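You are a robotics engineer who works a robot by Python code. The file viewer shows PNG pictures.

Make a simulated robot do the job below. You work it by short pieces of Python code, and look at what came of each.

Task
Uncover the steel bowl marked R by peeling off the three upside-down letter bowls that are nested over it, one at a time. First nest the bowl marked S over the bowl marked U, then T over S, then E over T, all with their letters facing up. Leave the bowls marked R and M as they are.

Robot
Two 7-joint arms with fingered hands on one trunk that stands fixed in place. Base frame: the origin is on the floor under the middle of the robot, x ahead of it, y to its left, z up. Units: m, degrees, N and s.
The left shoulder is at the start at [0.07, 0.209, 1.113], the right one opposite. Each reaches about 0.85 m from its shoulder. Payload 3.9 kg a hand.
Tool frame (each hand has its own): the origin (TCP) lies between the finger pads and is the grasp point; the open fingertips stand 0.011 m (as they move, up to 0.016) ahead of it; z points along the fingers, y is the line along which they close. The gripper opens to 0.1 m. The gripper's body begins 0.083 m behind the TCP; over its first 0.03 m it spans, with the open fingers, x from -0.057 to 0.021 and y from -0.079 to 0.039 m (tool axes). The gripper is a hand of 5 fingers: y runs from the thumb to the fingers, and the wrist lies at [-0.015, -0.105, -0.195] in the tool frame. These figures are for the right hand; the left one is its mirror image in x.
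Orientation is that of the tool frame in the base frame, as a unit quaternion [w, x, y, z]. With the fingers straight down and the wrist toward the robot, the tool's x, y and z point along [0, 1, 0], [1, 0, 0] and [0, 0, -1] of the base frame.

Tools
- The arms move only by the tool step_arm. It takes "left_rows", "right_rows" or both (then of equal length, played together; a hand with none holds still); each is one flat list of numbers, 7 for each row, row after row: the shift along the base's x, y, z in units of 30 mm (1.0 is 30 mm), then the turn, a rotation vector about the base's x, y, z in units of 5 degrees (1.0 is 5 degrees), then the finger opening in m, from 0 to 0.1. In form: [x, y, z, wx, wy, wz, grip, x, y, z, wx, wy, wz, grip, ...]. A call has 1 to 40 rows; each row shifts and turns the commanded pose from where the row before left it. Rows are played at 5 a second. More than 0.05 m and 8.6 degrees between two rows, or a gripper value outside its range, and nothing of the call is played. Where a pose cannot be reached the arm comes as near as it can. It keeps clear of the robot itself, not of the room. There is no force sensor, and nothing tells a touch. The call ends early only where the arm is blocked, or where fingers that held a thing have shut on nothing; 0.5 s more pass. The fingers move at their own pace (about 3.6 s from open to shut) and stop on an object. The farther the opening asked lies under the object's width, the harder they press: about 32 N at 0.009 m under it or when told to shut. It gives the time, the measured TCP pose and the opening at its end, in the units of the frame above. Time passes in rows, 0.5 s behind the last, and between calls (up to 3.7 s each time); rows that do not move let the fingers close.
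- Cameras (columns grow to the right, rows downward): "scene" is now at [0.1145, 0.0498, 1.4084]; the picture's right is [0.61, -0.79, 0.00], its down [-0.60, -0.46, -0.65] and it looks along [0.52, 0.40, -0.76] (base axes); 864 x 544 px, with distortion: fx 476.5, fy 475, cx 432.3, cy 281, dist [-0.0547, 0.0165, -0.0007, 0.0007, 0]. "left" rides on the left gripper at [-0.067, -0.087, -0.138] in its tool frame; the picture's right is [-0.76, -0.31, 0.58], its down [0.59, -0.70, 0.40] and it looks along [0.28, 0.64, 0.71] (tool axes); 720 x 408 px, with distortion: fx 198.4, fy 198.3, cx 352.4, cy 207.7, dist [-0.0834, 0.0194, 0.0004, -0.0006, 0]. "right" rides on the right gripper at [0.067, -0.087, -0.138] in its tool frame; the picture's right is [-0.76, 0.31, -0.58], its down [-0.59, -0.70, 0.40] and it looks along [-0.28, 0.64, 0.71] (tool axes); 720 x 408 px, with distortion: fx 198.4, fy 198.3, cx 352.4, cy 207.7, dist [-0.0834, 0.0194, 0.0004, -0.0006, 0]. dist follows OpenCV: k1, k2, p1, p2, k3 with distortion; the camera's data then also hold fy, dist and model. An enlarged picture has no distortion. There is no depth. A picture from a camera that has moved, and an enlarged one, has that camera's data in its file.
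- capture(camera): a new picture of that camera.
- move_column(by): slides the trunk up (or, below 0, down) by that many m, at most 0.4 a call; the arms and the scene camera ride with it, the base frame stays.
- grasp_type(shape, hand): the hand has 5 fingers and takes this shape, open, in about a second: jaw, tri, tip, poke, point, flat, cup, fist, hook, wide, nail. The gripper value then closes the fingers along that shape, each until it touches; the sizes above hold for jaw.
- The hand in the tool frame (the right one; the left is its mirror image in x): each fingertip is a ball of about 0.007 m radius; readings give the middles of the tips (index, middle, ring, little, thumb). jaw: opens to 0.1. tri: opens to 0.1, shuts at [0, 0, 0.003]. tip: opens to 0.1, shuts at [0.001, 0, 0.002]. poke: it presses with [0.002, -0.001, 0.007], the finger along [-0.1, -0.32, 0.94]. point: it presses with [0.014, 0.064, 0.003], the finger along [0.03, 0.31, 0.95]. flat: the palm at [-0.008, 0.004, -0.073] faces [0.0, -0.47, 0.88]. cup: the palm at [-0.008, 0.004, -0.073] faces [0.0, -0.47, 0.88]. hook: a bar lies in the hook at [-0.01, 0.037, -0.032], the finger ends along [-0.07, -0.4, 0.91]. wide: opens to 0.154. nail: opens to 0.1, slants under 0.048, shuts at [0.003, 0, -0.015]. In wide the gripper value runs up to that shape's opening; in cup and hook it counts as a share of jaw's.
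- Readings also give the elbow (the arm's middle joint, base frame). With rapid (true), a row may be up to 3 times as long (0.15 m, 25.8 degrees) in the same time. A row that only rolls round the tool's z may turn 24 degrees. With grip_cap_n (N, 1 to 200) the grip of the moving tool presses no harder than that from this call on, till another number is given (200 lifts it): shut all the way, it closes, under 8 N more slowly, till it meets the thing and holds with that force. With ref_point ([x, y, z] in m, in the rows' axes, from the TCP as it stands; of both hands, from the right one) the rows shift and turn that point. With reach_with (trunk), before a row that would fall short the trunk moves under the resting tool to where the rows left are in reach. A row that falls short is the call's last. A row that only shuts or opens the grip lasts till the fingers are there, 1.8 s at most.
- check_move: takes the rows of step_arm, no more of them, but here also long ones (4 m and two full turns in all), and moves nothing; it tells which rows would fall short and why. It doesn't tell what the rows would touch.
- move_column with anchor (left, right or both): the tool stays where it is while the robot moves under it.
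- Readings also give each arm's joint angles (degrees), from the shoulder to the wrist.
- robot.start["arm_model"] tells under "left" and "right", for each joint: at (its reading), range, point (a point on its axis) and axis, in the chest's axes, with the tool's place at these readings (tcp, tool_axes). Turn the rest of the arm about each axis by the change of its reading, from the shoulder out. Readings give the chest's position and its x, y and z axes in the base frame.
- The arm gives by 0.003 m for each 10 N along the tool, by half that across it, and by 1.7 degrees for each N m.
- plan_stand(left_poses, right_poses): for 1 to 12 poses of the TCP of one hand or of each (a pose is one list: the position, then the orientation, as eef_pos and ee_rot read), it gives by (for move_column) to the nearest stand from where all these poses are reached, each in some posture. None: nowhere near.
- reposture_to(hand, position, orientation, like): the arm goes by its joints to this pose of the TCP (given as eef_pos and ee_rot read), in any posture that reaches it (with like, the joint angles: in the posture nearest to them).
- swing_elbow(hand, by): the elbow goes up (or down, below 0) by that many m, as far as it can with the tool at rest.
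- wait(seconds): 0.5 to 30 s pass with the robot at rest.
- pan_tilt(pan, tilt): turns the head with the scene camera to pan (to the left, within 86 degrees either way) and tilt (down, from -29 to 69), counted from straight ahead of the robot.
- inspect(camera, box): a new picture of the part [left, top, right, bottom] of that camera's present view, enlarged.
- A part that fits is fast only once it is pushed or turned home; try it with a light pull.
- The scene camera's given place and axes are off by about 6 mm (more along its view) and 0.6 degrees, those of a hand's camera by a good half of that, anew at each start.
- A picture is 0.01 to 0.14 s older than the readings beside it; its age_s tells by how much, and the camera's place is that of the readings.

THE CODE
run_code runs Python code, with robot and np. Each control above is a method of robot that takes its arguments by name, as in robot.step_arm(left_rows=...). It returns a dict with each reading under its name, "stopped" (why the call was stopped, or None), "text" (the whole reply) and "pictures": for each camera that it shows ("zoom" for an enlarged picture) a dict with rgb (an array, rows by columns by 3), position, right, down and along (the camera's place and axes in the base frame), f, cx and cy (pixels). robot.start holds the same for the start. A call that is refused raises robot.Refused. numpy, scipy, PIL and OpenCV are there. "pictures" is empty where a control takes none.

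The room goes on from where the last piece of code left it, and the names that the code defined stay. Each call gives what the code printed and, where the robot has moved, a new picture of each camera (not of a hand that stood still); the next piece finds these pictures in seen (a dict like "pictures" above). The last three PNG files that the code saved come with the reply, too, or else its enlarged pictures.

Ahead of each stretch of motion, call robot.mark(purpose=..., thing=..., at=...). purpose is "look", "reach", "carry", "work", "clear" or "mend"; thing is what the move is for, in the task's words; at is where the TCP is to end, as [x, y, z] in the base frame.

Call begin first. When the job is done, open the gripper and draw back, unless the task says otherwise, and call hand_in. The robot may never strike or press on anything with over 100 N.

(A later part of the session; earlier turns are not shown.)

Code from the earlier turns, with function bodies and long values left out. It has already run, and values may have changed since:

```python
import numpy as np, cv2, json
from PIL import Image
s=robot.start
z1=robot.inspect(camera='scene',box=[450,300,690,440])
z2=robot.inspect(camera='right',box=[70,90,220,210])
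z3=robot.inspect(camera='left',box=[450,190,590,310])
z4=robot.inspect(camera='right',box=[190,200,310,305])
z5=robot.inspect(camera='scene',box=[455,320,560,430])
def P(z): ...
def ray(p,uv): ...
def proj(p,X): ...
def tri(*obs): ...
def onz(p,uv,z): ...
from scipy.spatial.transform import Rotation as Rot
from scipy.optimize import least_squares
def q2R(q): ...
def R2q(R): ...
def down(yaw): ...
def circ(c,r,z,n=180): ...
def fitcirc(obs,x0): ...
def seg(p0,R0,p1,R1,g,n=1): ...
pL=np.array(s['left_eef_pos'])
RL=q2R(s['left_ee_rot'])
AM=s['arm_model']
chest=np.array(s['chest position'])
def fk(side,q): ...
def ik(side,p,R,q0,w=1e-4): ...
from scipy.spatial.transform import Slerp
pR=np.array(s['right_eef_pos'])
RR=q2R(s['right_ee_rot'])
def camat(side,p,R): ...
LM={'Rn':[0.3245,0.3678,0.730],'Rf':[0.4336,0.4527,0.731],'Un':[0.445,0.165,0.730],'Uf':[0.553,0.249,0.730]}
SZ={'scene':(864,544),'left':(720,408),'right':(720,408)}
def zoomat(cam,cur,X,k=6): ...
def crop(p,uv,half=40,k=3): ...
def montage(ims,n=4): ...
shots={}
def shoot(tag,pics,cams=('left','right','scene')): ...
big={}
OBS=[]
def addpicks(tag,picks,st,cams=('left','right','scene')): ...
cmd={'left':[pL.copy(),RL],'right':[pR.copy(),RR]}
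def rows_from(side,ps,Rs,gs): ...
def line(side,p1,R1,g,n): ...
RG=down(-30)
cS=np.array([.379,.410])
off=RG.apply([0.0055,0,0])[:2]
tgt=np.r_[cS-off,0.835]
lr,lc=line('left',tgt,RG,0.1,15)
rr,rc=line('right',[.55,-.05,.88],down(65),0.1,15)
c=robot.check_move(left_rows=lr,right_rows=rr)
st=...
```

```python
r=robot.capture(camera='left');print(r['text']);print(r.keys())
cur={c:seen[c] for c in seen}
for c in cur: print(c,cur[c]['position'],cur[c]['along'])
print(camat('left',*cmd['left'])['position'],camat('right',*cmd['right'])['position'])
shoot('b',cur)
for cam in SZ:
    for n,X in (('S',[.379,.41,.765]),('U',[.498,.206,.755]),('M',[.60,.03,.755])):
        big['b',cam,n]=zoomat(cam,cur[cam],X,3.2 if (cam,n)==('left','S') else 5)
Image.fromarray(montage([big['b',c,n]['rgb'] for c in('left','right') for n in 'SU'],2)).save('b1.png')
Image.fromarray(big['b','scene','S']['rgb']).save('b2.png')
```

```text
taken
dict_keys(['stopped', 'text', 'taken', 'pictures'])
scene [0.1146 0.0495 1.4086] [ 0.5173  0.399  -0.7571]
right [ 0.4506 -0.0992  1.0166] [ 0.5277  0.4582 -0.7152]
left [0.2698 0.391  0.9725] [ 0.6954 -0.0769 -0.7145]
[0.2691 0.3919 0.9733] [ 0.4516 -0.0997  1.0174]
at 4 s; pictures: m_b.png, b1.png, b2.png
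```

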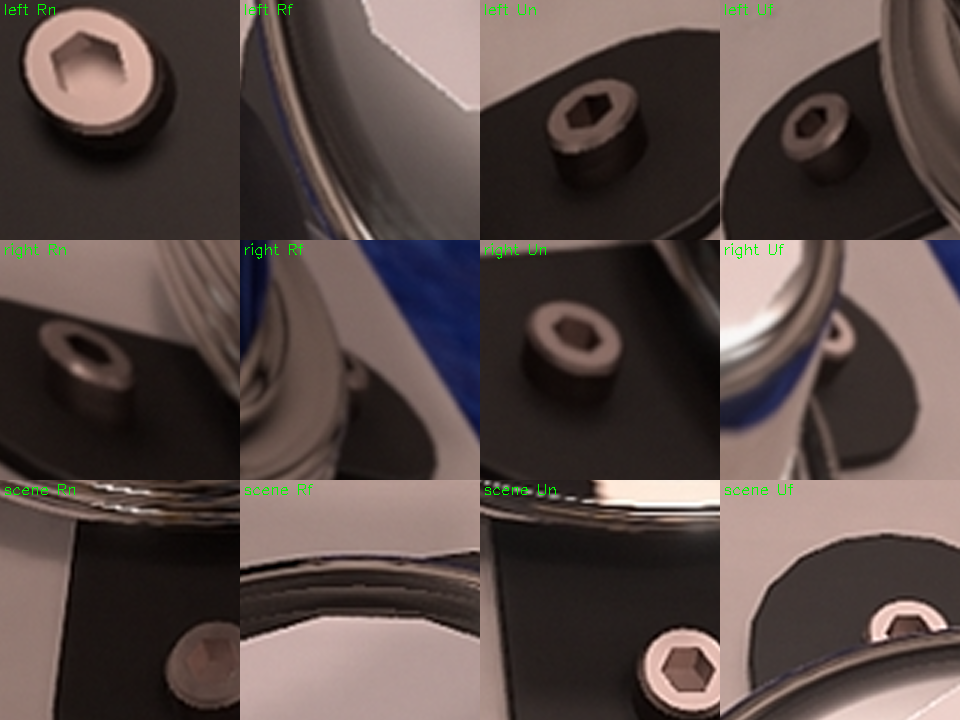

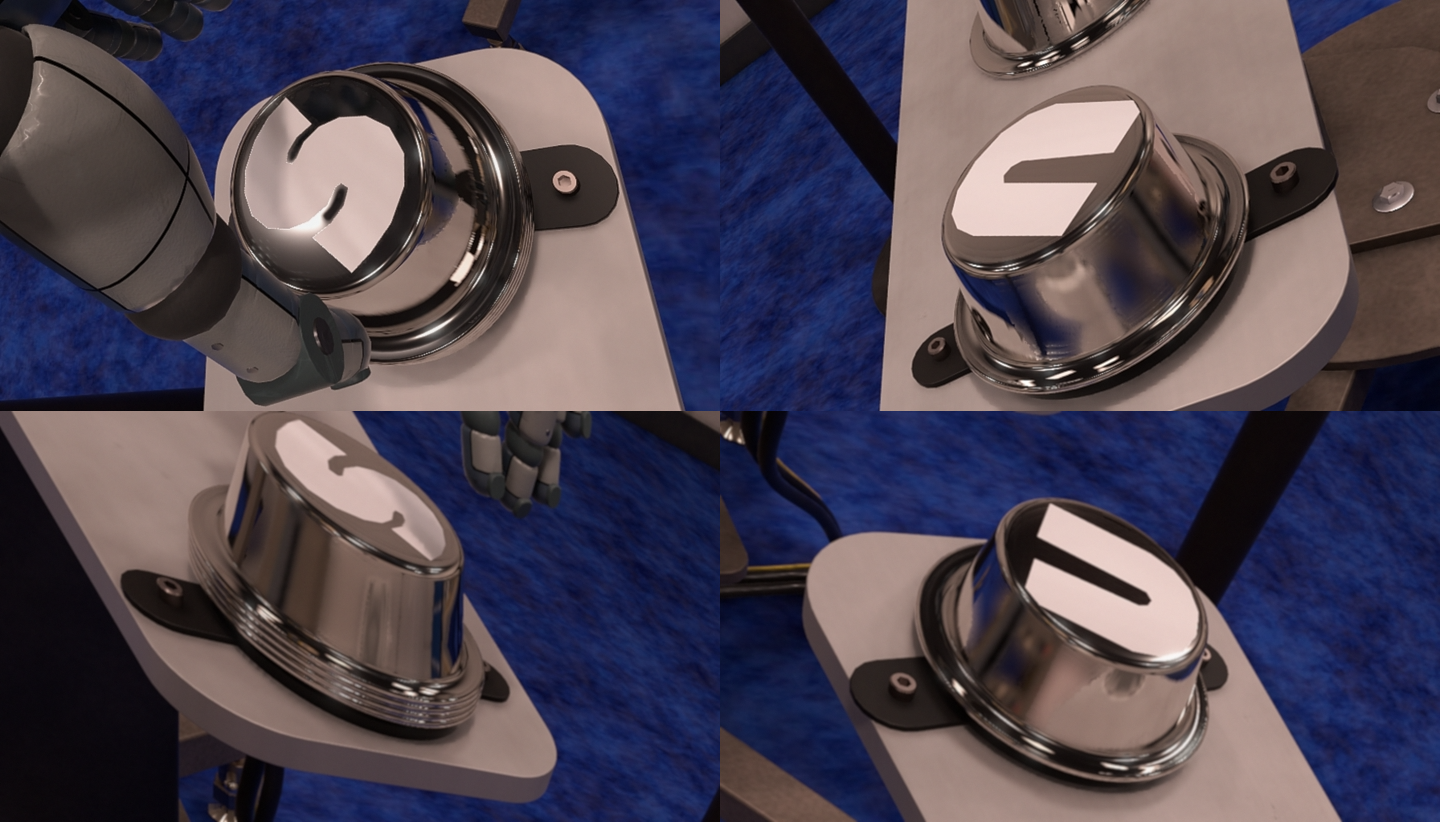

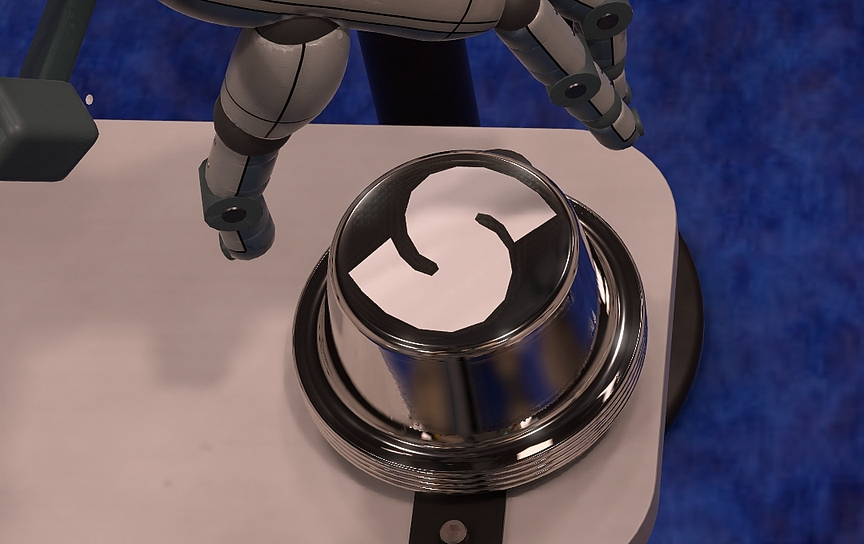

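```python
addpicks('b',[(89,66),(593,116),(815,126),(87,351),(574,335),(215,663),(686,670),(907,635)],st)
def strip(p): return {k:v for k,v in P(p).items() if k!='rgb'}
for tag,cam,n,p,uv in [('a','right','S1',z2,(215,105)),('a','left','S1',z3,(267,216)),('b','left','S1',big['b','left','S'],(351,273)),('b','scene','S1',big['b','scene','S'],(349,272)),
 ('a','right','S2',z2,(432,193)),('a','left','S2',z3,(369,111)),('b','left','S2',big['b','left','S'],(286,97)),('b','scene','S2',big['b','scene','S'],(556,214)),
 ('a','right','U1',z4,(310,134)),('a','scene','U1',z5,(323,181)),('b','left','U1',big['b','left','U'],(342,236)),('b','right','U1',big['b','right','U'],(330,93)),
 ('a','right','U3',z4,(317,184)),('b','left','U3',big['b','left','U'],(377,183)),('b','right','U3',big['b','right','U'],(317,127))]:
    OBS.append((tag,cam,n,strip(p),np.array(uv,float)))
def corr(p,e):
    p=dict(P(p));R=np.array([p['right'],p['down'],p['along']]).T
    p['position']=p['position']+R@e[:3];R=R@Rot.from_rotvec(e[3:]).as_matrix()
    p['right'],p['down'],p['along']=R.T;return p
def BA():
    global CAL,PE,PT
    names=sorted({o[2] for o in OBS});views=sorted({o[:2] for o in OBS});cams=['left','right','scene']
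    X0=np.array([tri(*[(o[3],o[4]) for o in OBS if o[2]==n])[0] for n in names])
    def un(x):
        return dict(zip(cams,x[:18].reshape(3,6))),dict(zip(views,x[18:18+6*len(views)].reshape(-1,6))),dict(zip(names,x[18+6*len(views):].reshape(-1,3)))
    def res(x):
        C,V,X=un(x);out=[]
        for tag,cam,n,p,uv in OBS: out+=list((proj(corr(p,C[cam]+V[tag,cam]),X[n])[0]-uv)/0.8)
        for c in cams:
            k=1 if c=='scene' else .55
            out+=list(C[c]/(k*np.array([.004,.004,.006,.007,.007,.007])))
        for v in views: out+=list(V[v]/(np.array([.0006]*3+[.0015]*3)*(0.4 if v[1]=='scene' else 1)))
        out+=[(X['Rn'][2]-X['Rf'][2])/.0002,(X['Un'][2]-X['Uf'][2])/.0002,(X['S1'][2]-X['S2'][2])/.0003,(X['U1'][2]-X['U3'][2])/.0002,
              (np.linalg.norm(X['Rn']-X['Rf'])-np.linalg.norm(X['Un']-X['Uf']))/.0002]
        return np.array(out)
    r=least_squares(res,np.r_[np.zeros(18+6*len(views)),X0.ravel()],x_scale=1e-3)
    CAL,PE,PT=un(r.x);sd=un(np.sqrt(np.diag(np.linalg.inv(r.jac.T@r.jac))))
    print('cost',r.cost,'px rms',np.sqrt(np.mean(r.fun[:2*len(OBS)]**2))*.8)
    for c in cams: print(c,CAL[c],sd[0][c])
    for n in names: print(n,PT[n],sd[2][n])
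    print('R mid',(PT['Rn']+PT['Rf'])/2,'U mid',(PT['Un']+PT['Uf'])/2)
BA()
def cc(tag,cam,p): return corr(p,CAL[cam]+PE.get((tag,cam),0))
def overlay(p,rings,k=1):
    im=cv2.resize(p['rgb'],None,fx=k,fy=k,interpolation=cv2.INTER_CUBIC)
    for X,col in rings:
        for u,v in proj(p,X):
            if abs(u)<3000 and abs(v)<3000: cv2.circle(im,(int(round((u+.5)*k-.5)),int(round((v+.5)*k-.5))),1,col,-1)
    return im
cR=(PT['Rn']+PT['Rf'])/2;cU=(PT['Un']+PT['Uf'])/2;zS=PT['S1'][2];zU=PT['U1'][2]
def bowl(c,zt): return [(circ(c,.039,zt-.003,72),(0,255,0)),(circ(c,.046,zt-.040,72),(255,255,0)),(circ(c,.058,zt-.044,72),(255,0,0))]
Image.fromarray(montage([overlay(cc('b',c,big['b',c,n]),bowl(*a)) for c in('left','right') for n,a in (('S',(cR,zS)),('U',(cU,zU)))],2)).save('b1.png')
Image.fromarray(montage([overlay(cc('b',c,big['b',c,n]),bowl(*a)) for c in('scene',) for n,a in (('S',(cR,zS)),('U',(cU,zU)))],2)).save('b2.png')
```

```text
cost 13.806001858018737 px rms 0.4041906568445998
left [ 0.0009 -0.0007 -0.0018 -0.0051  0.0002 -0.0036] [0.0012 0.0012 0.0015 0.0025 0.002  0.0021]
right [ 0.0007  0.0028 -0.001  -0.0021  0.0039  0.0032] [0.0014 0.0014 0.0017 0.0022 0.0026 0.0021]
scene [-0.0036 -0.0021  0.0035  0.0029 -0.0048 -0.0039] [0.0025 0.0023 0.0021 0.0029 0.0032 0.0021]
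Rf [0.4353 0.451  0.73  ] [0.001  0.001  0.0021]
Rn [0.3253 0.3651 0.73  ] [0.0009 0.0009 0.0021]
S1 [0.3523 0.4274 0.787 ] [0.0009 0.0009 0.0021]
S2 [0.4097 0.3905 0.7869] [0.001  0.0009 0.002 ]
U1 [0.4741 0.2319 0.7768] [0.001 0.001 0.002]
U3 [0.4724 0.211  0.7768] [0.001 0.001 0.002]
Uf [0.5542 0.2512 0.7301] [0.0012 0.001  0.0021]
Un [0.445  0.1644 0.7301] [0.001  0.0011 0.0021]
R mid [0.3803 0.408  0.73  ] U mid [0.4996 0.2078 0.7301]
at 4 s; pictures: b1.png, b2.png
```

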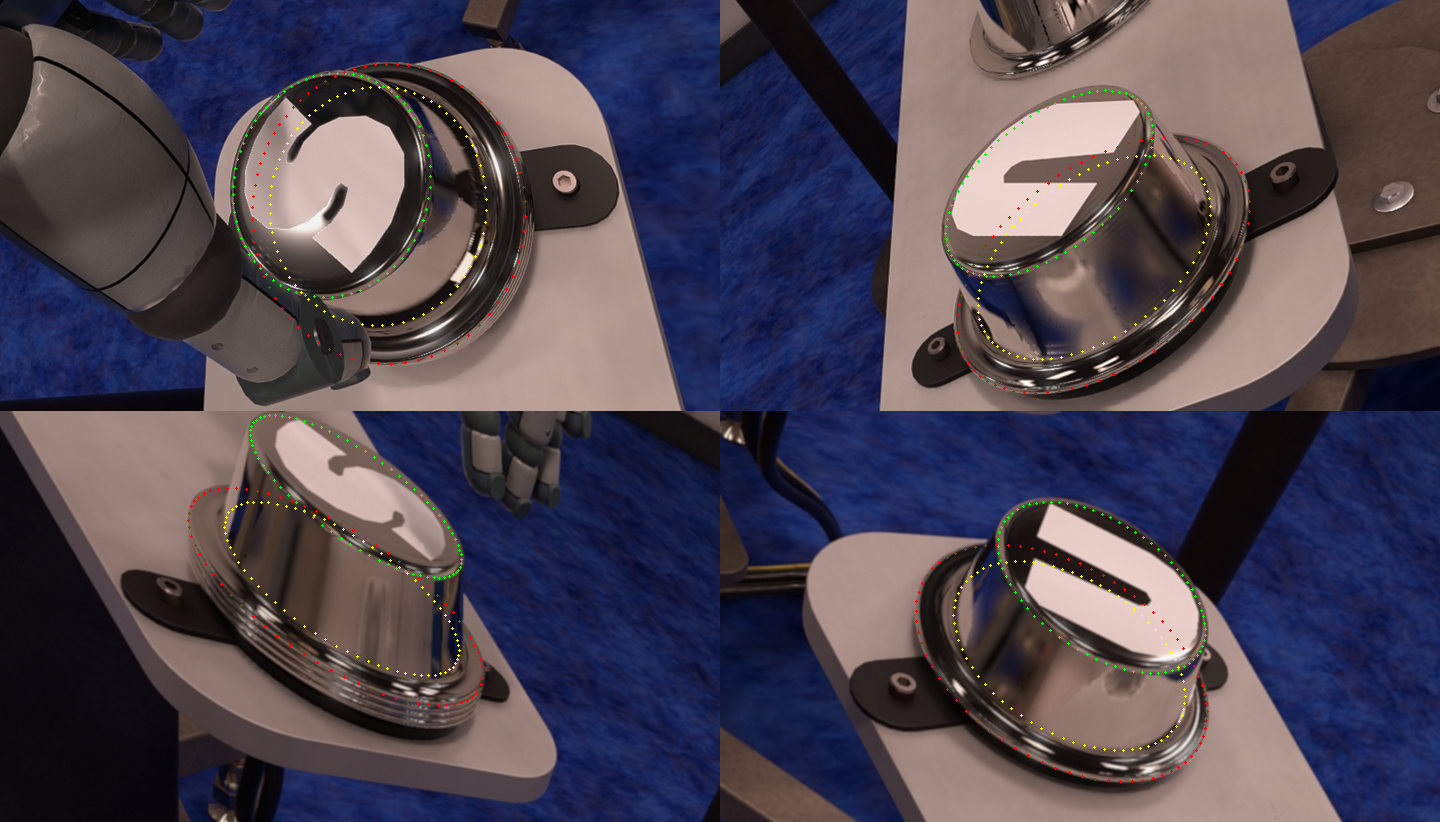

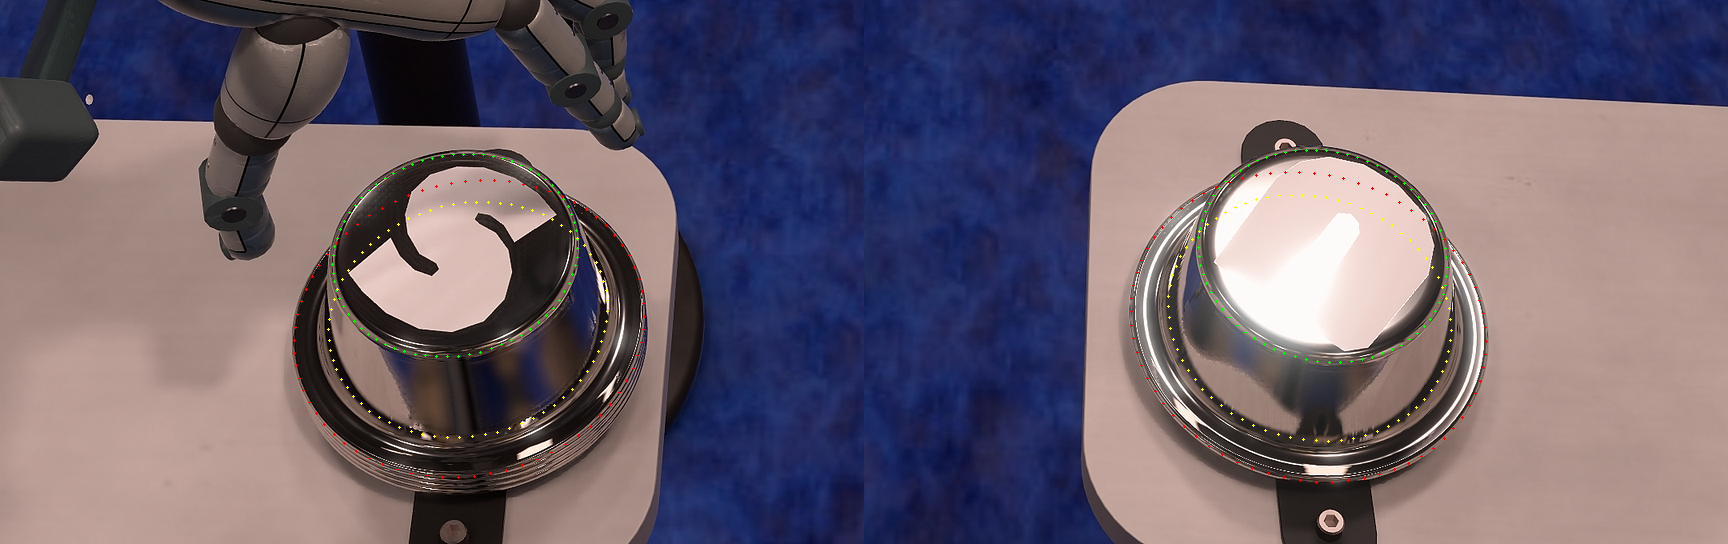

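```python
c0=s['pictures']['left'];Rc0=Rot.from_matrix(np.array([c0['right'],c0['down'],c0['along']]).T)
mR=RL.inv()*Rc0;mp=RL.inv().apply(c0['position']-pL);print(mp)
def tcp_from(c):
    R=Rot.from_matrix(np.array([c['right'],c['down'],c['along']]).T)*mR.inv()
    return c['position']-R.apply(mp),R
p,R=tcp_from(seen['left']);print('settled',p,np.degrees((R*RG.inv()).as_rotvec()),'cmd',cmd['left'][0])
def rep(st):
    print('t',st['time_s'],'stop',st['stopped'],'pos',st['left_eef_pos'],'cmd',cmd['left'][0],'rot err',np.degrees((q2R(st['left_ee_rot'])*RG.inv()).as_rotvec()).round(2),'open',st['left_opening'])
    print(st['left_fingertips'],st['left_joint angles'],st['chest position'])
def go(p1,g,n,R1=None,**kw):
    rows,c=line('left',p1,cmd['left'][1] if R1 is None else R1,g,n)
    st=robot.step_arm(left_rows=rows,**kw);cmd['left']=c;rep(st);return st
off=RG.apply([0.003,-0.001,0])[:2]
gS=np.r_[cR[:2]-off,0.765]
robot.mark(purpose='reach',thing='bowl marked S',at=gS.tolist())
st=go(gS,0.1,6)
def look(X,name='v.png',ks=(2.6,5,5),rings=None):
    ims=[];out={}
    for cam,k in zip(('left','right','scene'),ks):
        c=robot.capture(camera=cam)['pictures'][cam]
        if cam=='left':
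            p,R=tcp_from(c);print('tcp by cam',p,np.degrees((R*RG.inv()).as_rotvec()).round(2))
        z=zoomat(cam,corr(c,CAL[cam]),X,k)
        if z is None: continue
        z=corr(z,CAL[cam]+(PE['b',cam] if cam!='left' else 0));out[cam]=z
        im=overlay(z,rings or []);ims.append(np.pad(im,((0,544-im.shape[0]),(0,864-im.shape[1]),(0,0))))
        Image.fromarray(im).save(cam+'_'+name)
    return out
V=look([cR[0],cR[1],.775])
```

```text
[-0.0651 -0.0861 -0.1383]
settled [0.3766 0.4041 0.8338] [-0.2396  0.141   0.1652] cmd [0.3763 0.4052 0.835 ]
t 5.1 stop None pos [0.3807, 0.4051, 0.764] cmd [0.3797 0.4049 0.765 ] rot err [-0.21  0.14  0.26] open 0.0998
[[-0.0054, 0.0548, 0.0004], [0.0109, 0.0564, 0.0042], [0.0278, 0.0576, -0.0003], [0.0429, 0.054, -0.0215], [0.0001, -0.0581, 0.0024]] [132.3, 23.3, -38.8, 116.9, -102.6, 57.8, 7.3] [0.0007, -0.0004, 1.1143]
tcp by cam [0.3797 0.4032 0.7634] [-0.31  0.15  0.17]
at 5 s; pictures: scene, left, left_v.png, right_v.png, scene_v.png
```

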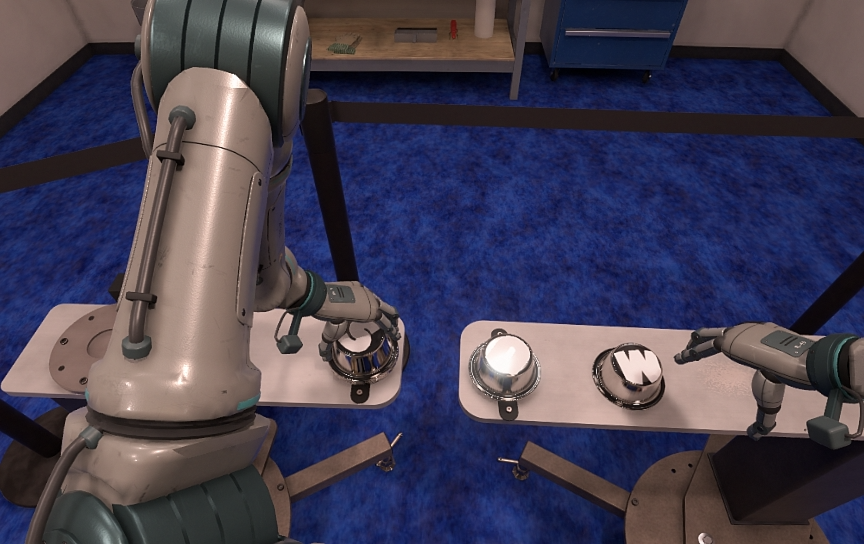

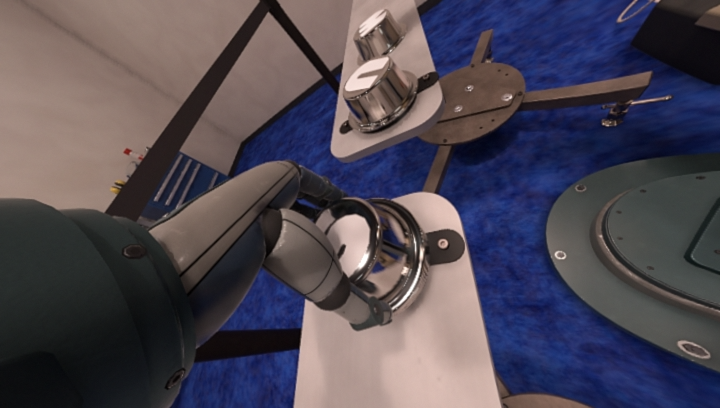

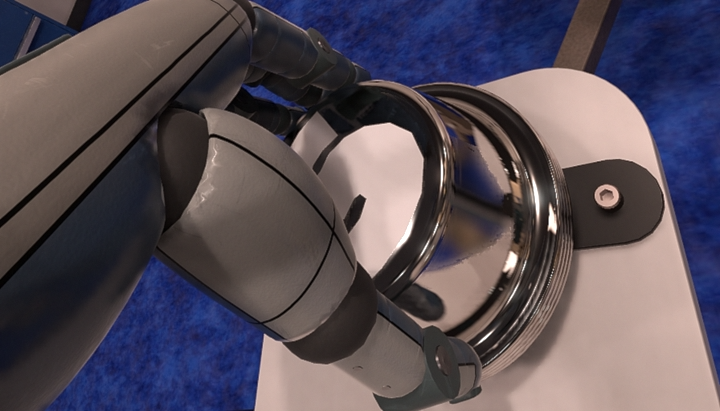

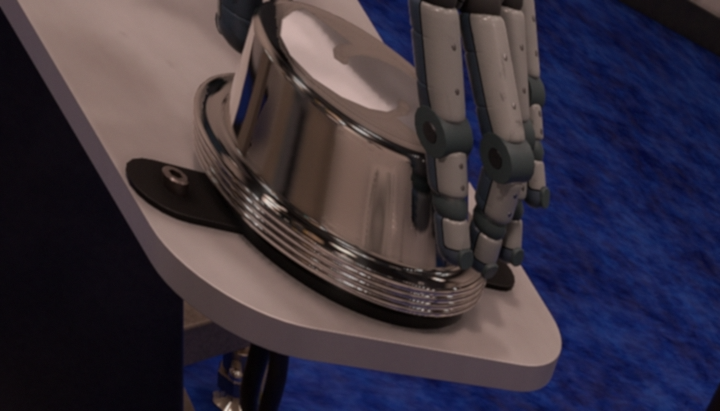

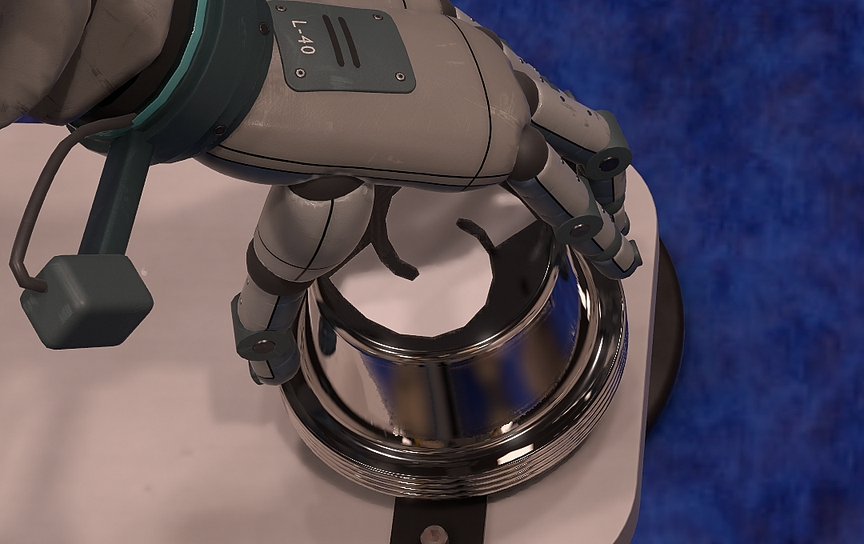

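```python
robot.mark(purpose='reach',thing='bowl marked S',at=gS.tolist())
GR=0.068
st=robot.step_arm(left_rows=[0,0,0,0,0,0,GR],grip_cap_n=12);rep(st)
def tips(st): return np.array(st['left_eef_pos'])+q2R(st['left_ee_rot']).apply(st['left_fingertips'])
V=look([cR[0],cR[1],.775],rings=bowl(cR,zS)+[(tips(st),(0,255,255))])
```

```text
t 6.2 stop None pos [0.3807, 0.4042, 0.7646] cmd [0.3797 0.4049 0.765 ] rot err [-0.17  0.3   0.26] open 0.0876
[[-0.0054, 0.0501, 0.0021], [0.0099, 0.0507, 0.0042], [0.0283, 0.0468, -0.0007], [0.0427, 0.047, -0.0167], [0.0003, -0.0488, 0.0028]] [132.3, 23.1, -38.9, 117.0, -102.6, 57.8, 7.4] [0.0006, -0.0005, 1.1143]
tcp by cam [0.3794 0.4042 0.7645] [-0.07  0.27  0.22]
at 6 s; pictures: scene, left, left_v.png, right_v.png, scene_v.png
```

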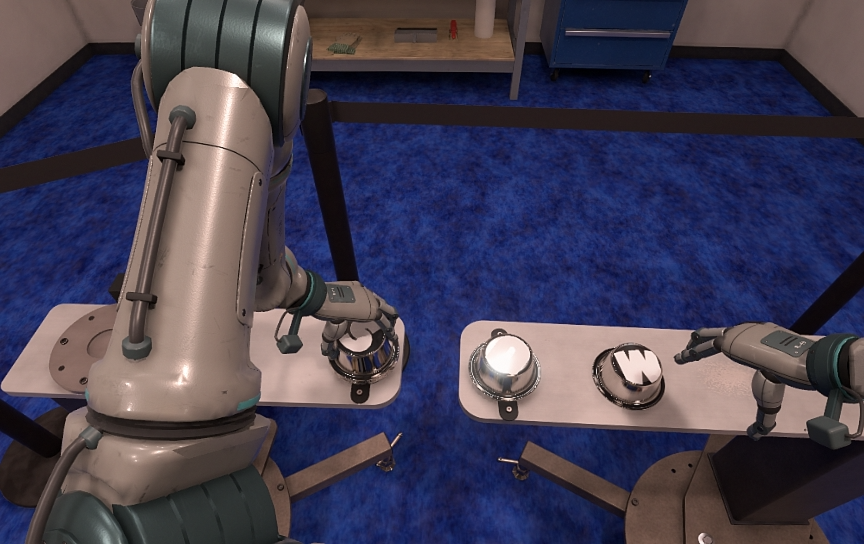

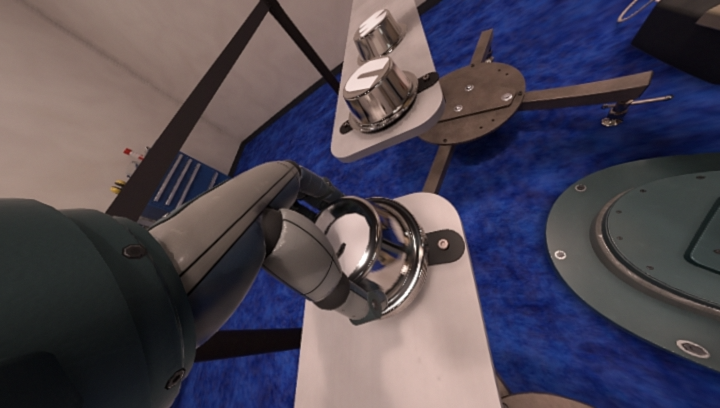

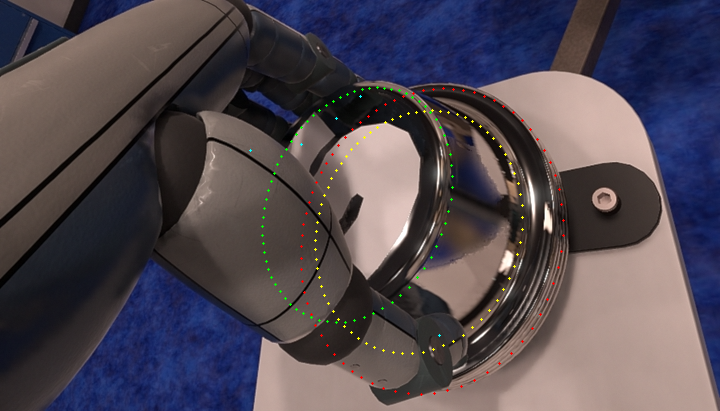

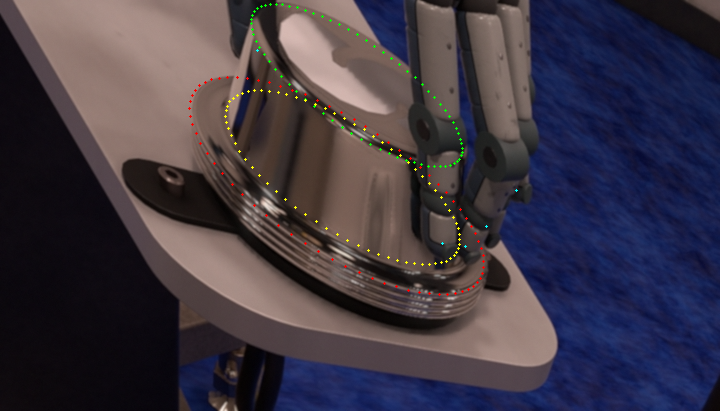

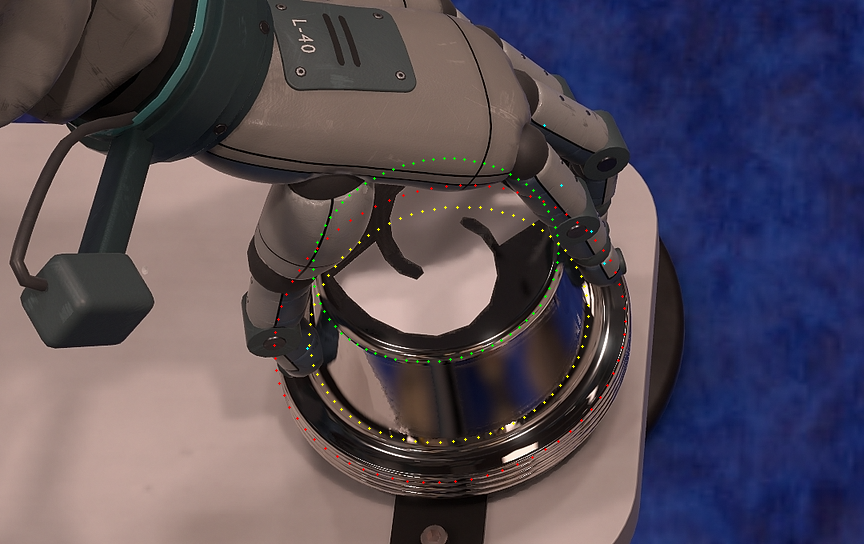

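```python
pitch=(zS-zU)/3
robot.mark(purpose='carry',thing='bowl marked S',at=[float(v) for v in np.r_[cU[:2]-off,0.765-2*pitch]])
st=go(gS+[0,0,.025],GR,6)
V=look([cR[0],cR[1],.775],rings=bowl(cR,zS+.025))
```

```text
t 7.8 stop None pos [0.3802, 0.4052, 0.7893] cmd [0.3797 0.4049 0.79  ] rot err [-0.21  0.14  0.26] open 0.0874
[[-0.0054, 0.0501, 0.0021], [0.0099, 0.0507, 0.0042], [0.0283, 0.0468, -0.0007], [0.0429, 0.0461, -0.0175], [0.0003, -0.0488, 0.0028]] [136.8, 20.5, -41.5, 119.2, -106.1, 58.5, 10.6] [0.0008, -0.0004, 1.1142]
tcp by cam [0.3771 0.4044 0.79  ] [-0.16  0.11  0.14]
at 8 s; pictures: scene, left, left_v.png, right_v.png, scene_v.png
```

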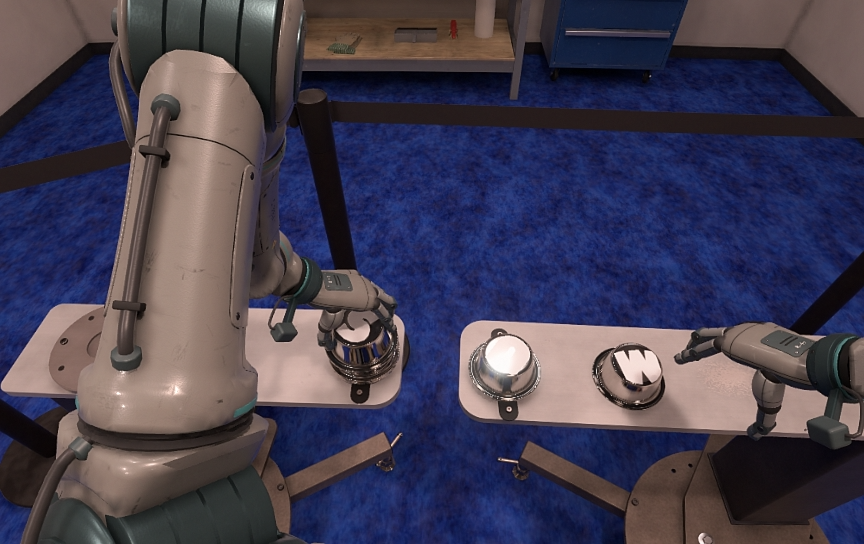

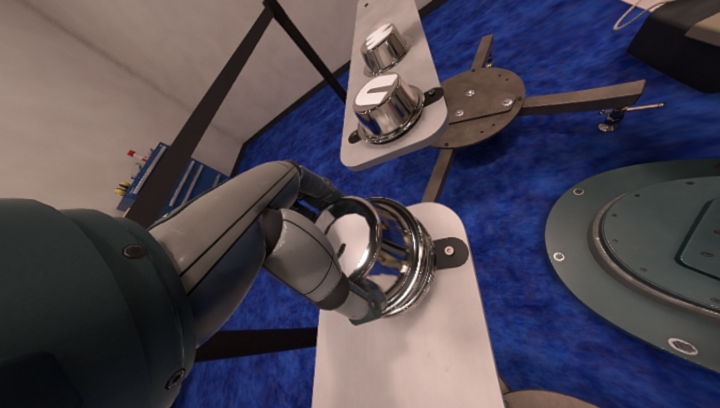

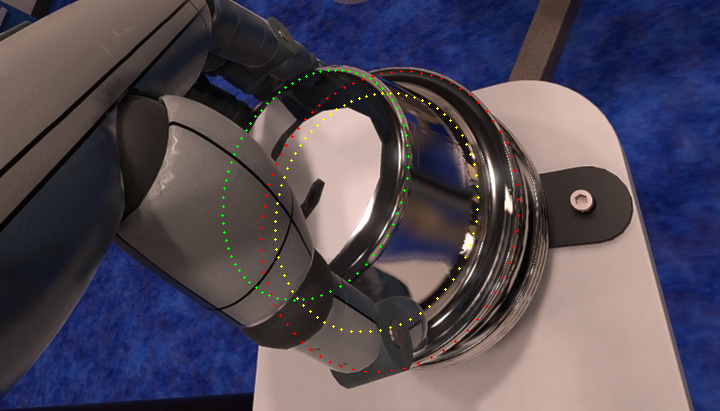

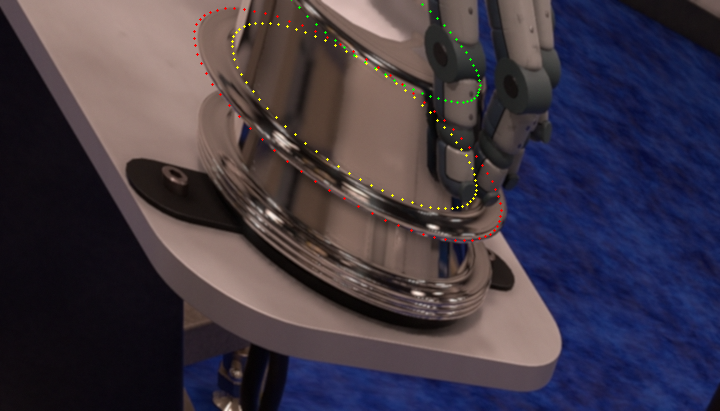

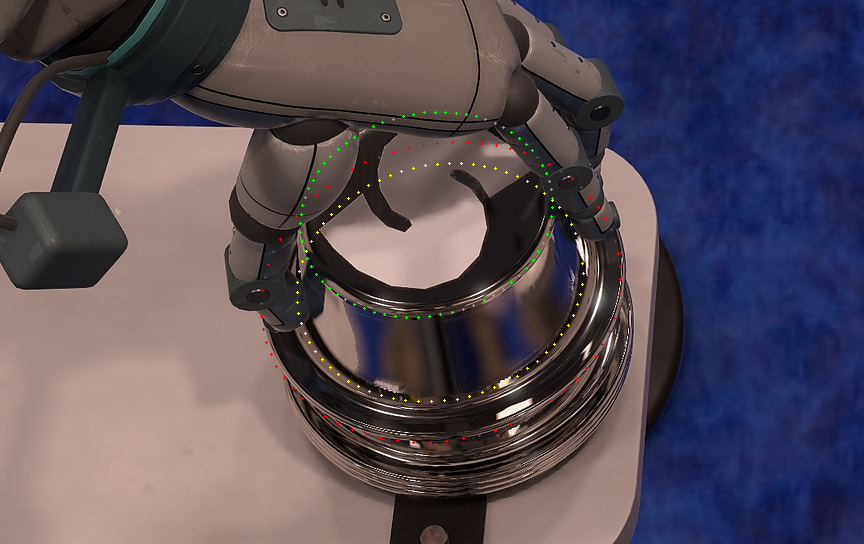

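```python
def ss(u): u=np.clip(u,0,1);return 3*u*u-2*u**3
def arc(p1,ztop,g,n_up,i0,n_xy,j0,n_dn):
    p0,R0=cmd['left'];p1=np.array(p1);N=max(i0+n_xy,j0+n_dn);ps=[]
    for i in range(1,N+1):
        xy=p0[:2]+(p1[:2]-p0[:2])*ss((i-i0)/n_xy)
        z=p0[2]+(ztop-p0[2])*ss(i/n_up)+(p1[2]-ztop)*ss((i-j0)/n_dn)
        ps.append(np.r_[xy,z])
    return np.array(ps),rows_from('left',ps,[R0]*N,[g]*N)
pU=np.r_[cU[:2]-off-[.0007,.0005],0.813]
ps,(rows,c)=arc(pU,0.84,GR,6,4,12,13,5);print(ps)
ck=robot.check_move(left_rows=rows);print(ck['text'])
if 'every row is in reach' in ck['text']:
    st=robot.step_arm(left_rows=rows);cmd['left']=c;rep(st)
    V=look([cU[0],cU[1],.78],ks=(2.6,4,4.5),rings=bowl(cU,zS+.813-.765)+[(circ(cU,.058,zU-.044,72),(0,255,255))])
```

```text
[[0.3797 0.4049 0.7937]
 [0.3797 0.4049 0.803 ]
 [0.3797 0.4049 0.815 ]
 [0.3797 0.4049 0.827 ]
 [0.382  0.401  0.8363]
 [0.3885 0.3901 0.84  ]
 [0.3982 0.3736 0.84  ]
 [0.4104 0.3529 0.84  ]
 [0.4243 0.3294 0.84  ]
 [0.439  0.3046 0.84  ]
 [0.4537 0.2797 0.84  ]
 [0.4675 0.2562 0.84  ]
 [0.4798 0.2355 0.84  ]
 [0.4895 0.219  0.8372]
 [0.496  0.2081 0.8305]
 [0.4983 0.2042 0.8225]
 [0.4983 0.2042 0.8158]
 [0.4983 0.2042 0.813 ]]
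every row is in reach
left fingertips at the last pose, as now bent (base frame): [[0.54, 0.174, 0.81], [0.548, 0.189, 0.808], [0.554, 0.205, 0.812], [0.561, 0.219, 0.829], [0.457, 0.229, 0.809]]
t 11.7 stop None pos [0.503, 0.2032, 0.8107] cmd [0.4983 0.2042 0.813 ] rot err [-0.21  0.14  0.26] open 0.088
[[-0.0054, 0.0501, 0.0021], [0.0099, 0.0507, 0.0042], [0.0283, 0.0468, -0.0007], [0.0429, 0.0461, -0.0175], [-0.0012, -0.0491, 0.0026]] [137.4, -7.5, -13.9, 119.4, -77.7, 42.0, 31.1] [0.0004, -0.0002, 1.1122]
tcp by cam [0.5006 0.2022 0.8116] [-0.16  0.07  0.1 ]
at 12 s; pictures: scene, left, left_v.png, right_v.png, scene_v.png
```

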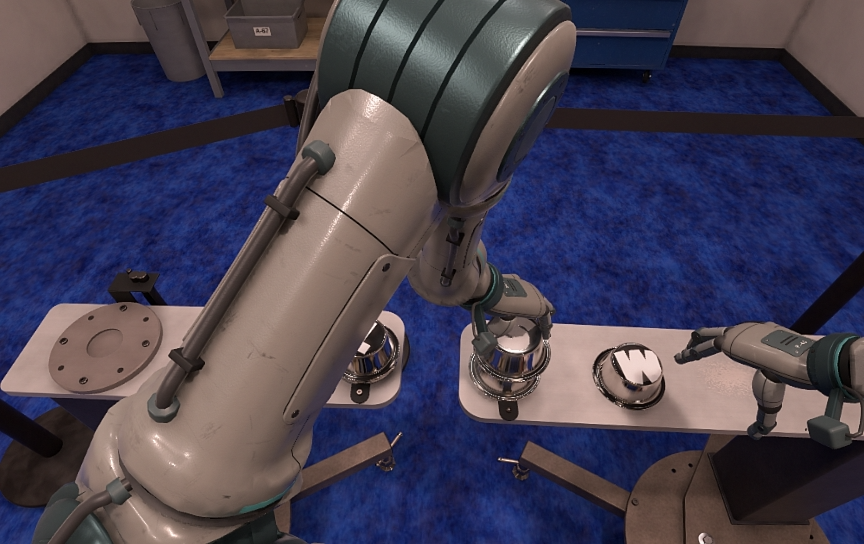

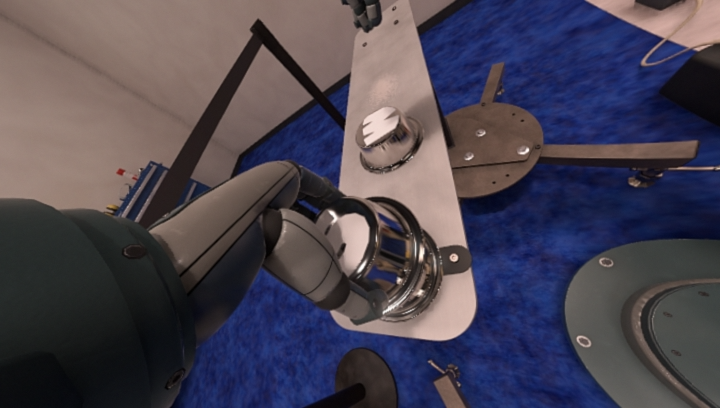

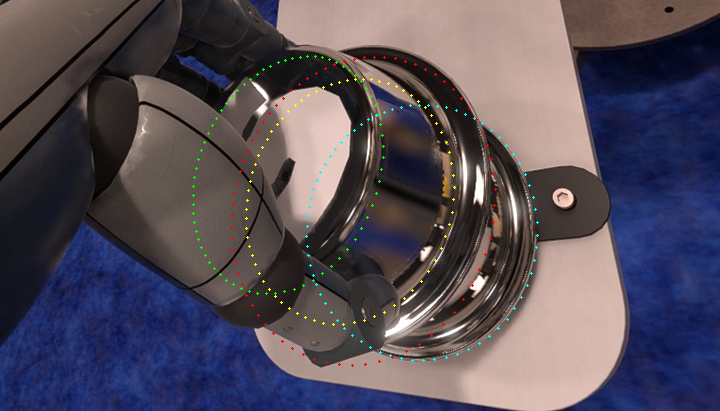

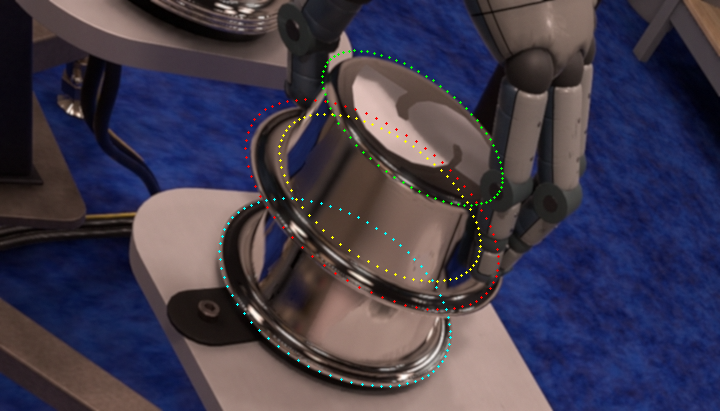

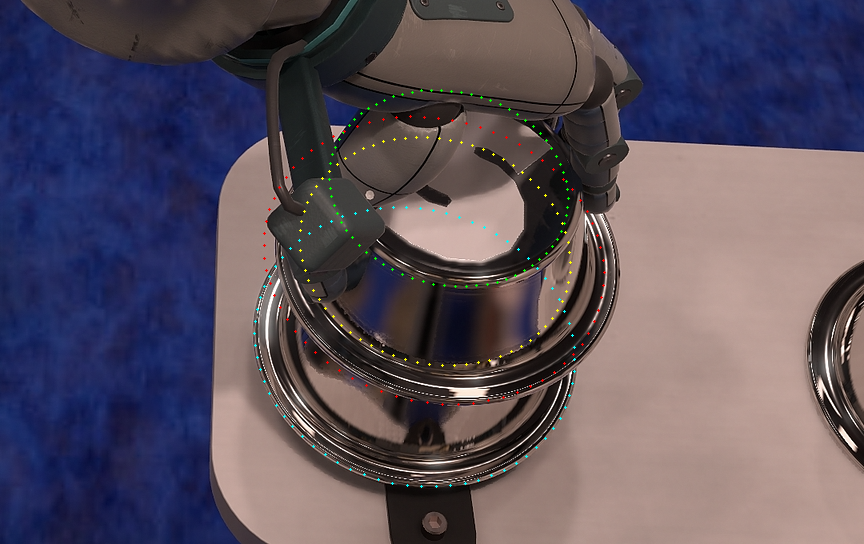

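```python
V=look([cU[0],cU[1],.79],ks=(2.6,4.5,5),rings=bowl(cU,zS+.813-.765)+[(circ(cU,.058,zU-.044,72),(0,255,255))])
```

```text
tcp by cam [0.5006 0.2022 0.8116] [-0.16  0.07  0.1 ]
at 12 s; pictures: left_v.png, right_v.png, scene_v.png
```

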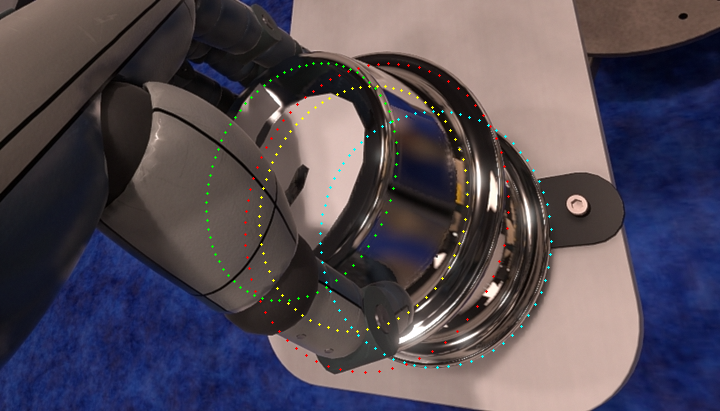

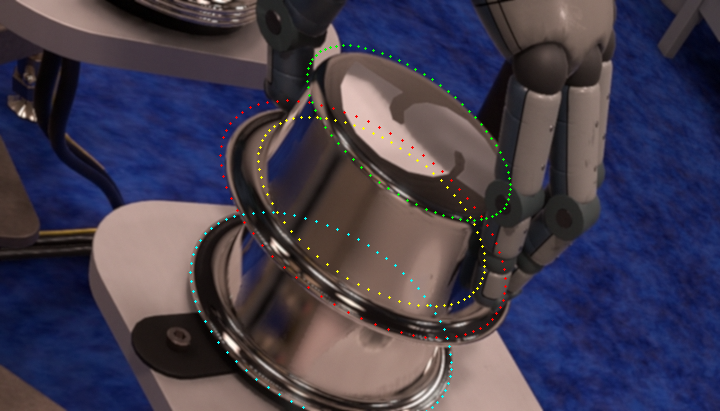

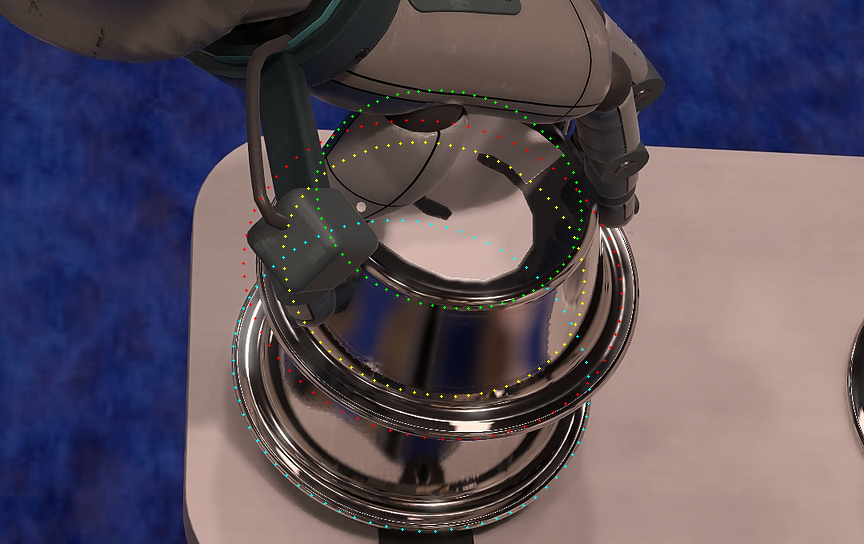

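```python
def ring3(x,r,dz=0,n=720):
    return Rot.from_rotvec([x[3],x[4],0]).apply(circ([0,0],r,dz,n))+x[:3]
def fitring(V,pts,c0,r=.0583,wt=1/.03):
    def res(x):
        out=[];nrm=Rot.from_rotvec([x[3],x[4],0]).apply([0,0,1.])
        for cam,uvs in pts.items():
            for uv in uvs:
                o,d=ray(V[cam],uv);X=o+d*((x[:3]-o)@nrm)/(d@nrm);out.append((np.linalg.norm(X-x[:3])-r)/.0006)
        return np.r_[out,x[3:]*wt]
    f=least_squares(res,np.r_[c0,0,0],x_scale=1e-3);print('centre',f.x[:3],'tilt',np.degrees(f.x[3:]).round(2),'rms',np.std(f.fun)*.0006);return f.x
x=fitring(V,{'left':[(385,52),(420,57),(455,74),(483,108),(499,150),(504,200),(498,250),(477,300),(440,338),(400,353)],
'right':[(275,109),(245,122),(228,150),(227,180),(240,215),(330,305),(390,335),(450,345),(490,334),(508,310)],
'scene':[(257,290),(270,335),(310,387),(380,425),(460,439),(540,425),(600,383),(630,330),(637,280),(627,235)]},[cU[0],cU[1],.79])
print(x[:3]-[cU[0],cU[1],zS+.813-.765-.044])
xu=fitring(V,{'left':[(520,149),(541,185),(549,230),(542,280),(515,328),(470,359),(430,365)],
'right':[(235,216),(205,237),(191,275),(198,320),(230,370),(270,403),(452,365),(442,398)],
'scene':[(245,305),(232,360),(242,420),(280,475),(340,514),(420,529),(500,515),(560,470),(589,410)]},[cU[0],cU[1],.733])
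print(xu[:3]-[cU[0],cU[1],zU-.044])
```

```text
centre [0.502  0.2046 0.7913] tilt [-0.99 -0.83] rms 0.0006410921143581516
[ 0.0024 -0.0031  0.0003]
centre [0.5007 0.2083 0.73  ] tilt [ 3.86 -0.06] rms 0.0010522658154183604
[ 0.0011  0.0005 -0.0029]
at 12 s; pictures: none, as the robot has not moved
```

```python
def descend(p1,g,n,nxy=4):
    p0,R0=cmd['left'];p1=np.array(p1)
    ps=[np.r_[p0[:2]+(p1[:2]-p0[:2])*ss(i/nxy),p0[2]+(p1[2]-p0[2])*ss((i/n)**.85)] for i in range(1,n+1)]
    rows,c=rows_from('left',ps,[R0]*n,[g]*n)
    st=robot.step_arm(left_rows=rows);cmd['left']=c;rep(st);return st
pU1=np.r_[pU[:2]+[-.0025,.003],0.7585]
robot.mark(purpose='carry',thing='bowl marked S',at=pU1.tolist())
st=descend(pU1,GR,9)
V=look([cU[0],cU[1],.76],ks=(2.6,5.5,5.5),rings=bowl(cU,zU+pitch))
```

```text
t 13.8 stop None pos [0.4983, 0.2068, 0.7569] cmd [0.4958 0.2072 0.7585] rot err [-0.21  0.14  0.26] open 0.0875
[[-0.0054, 0.0501, 0.0021], [0.0099, 0.0507, 0.0042], [0.0283, 0.0468, -0.0007], [0.0429, 0.0461, -0.0175], [-0.0003, -0.049, 0.0026]] [127.3, -6.6, -14.1, 115.8, -69.4, 45.3, 20.8] [0.0002, -0.0005, 1.1122]
tcp by cam [0.4967 0.2065 0.7583] [-0.2   0.15  0.14]
at 14 s; pictures: scene, left, left_v.png, right_v.png, scene_v.png
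```

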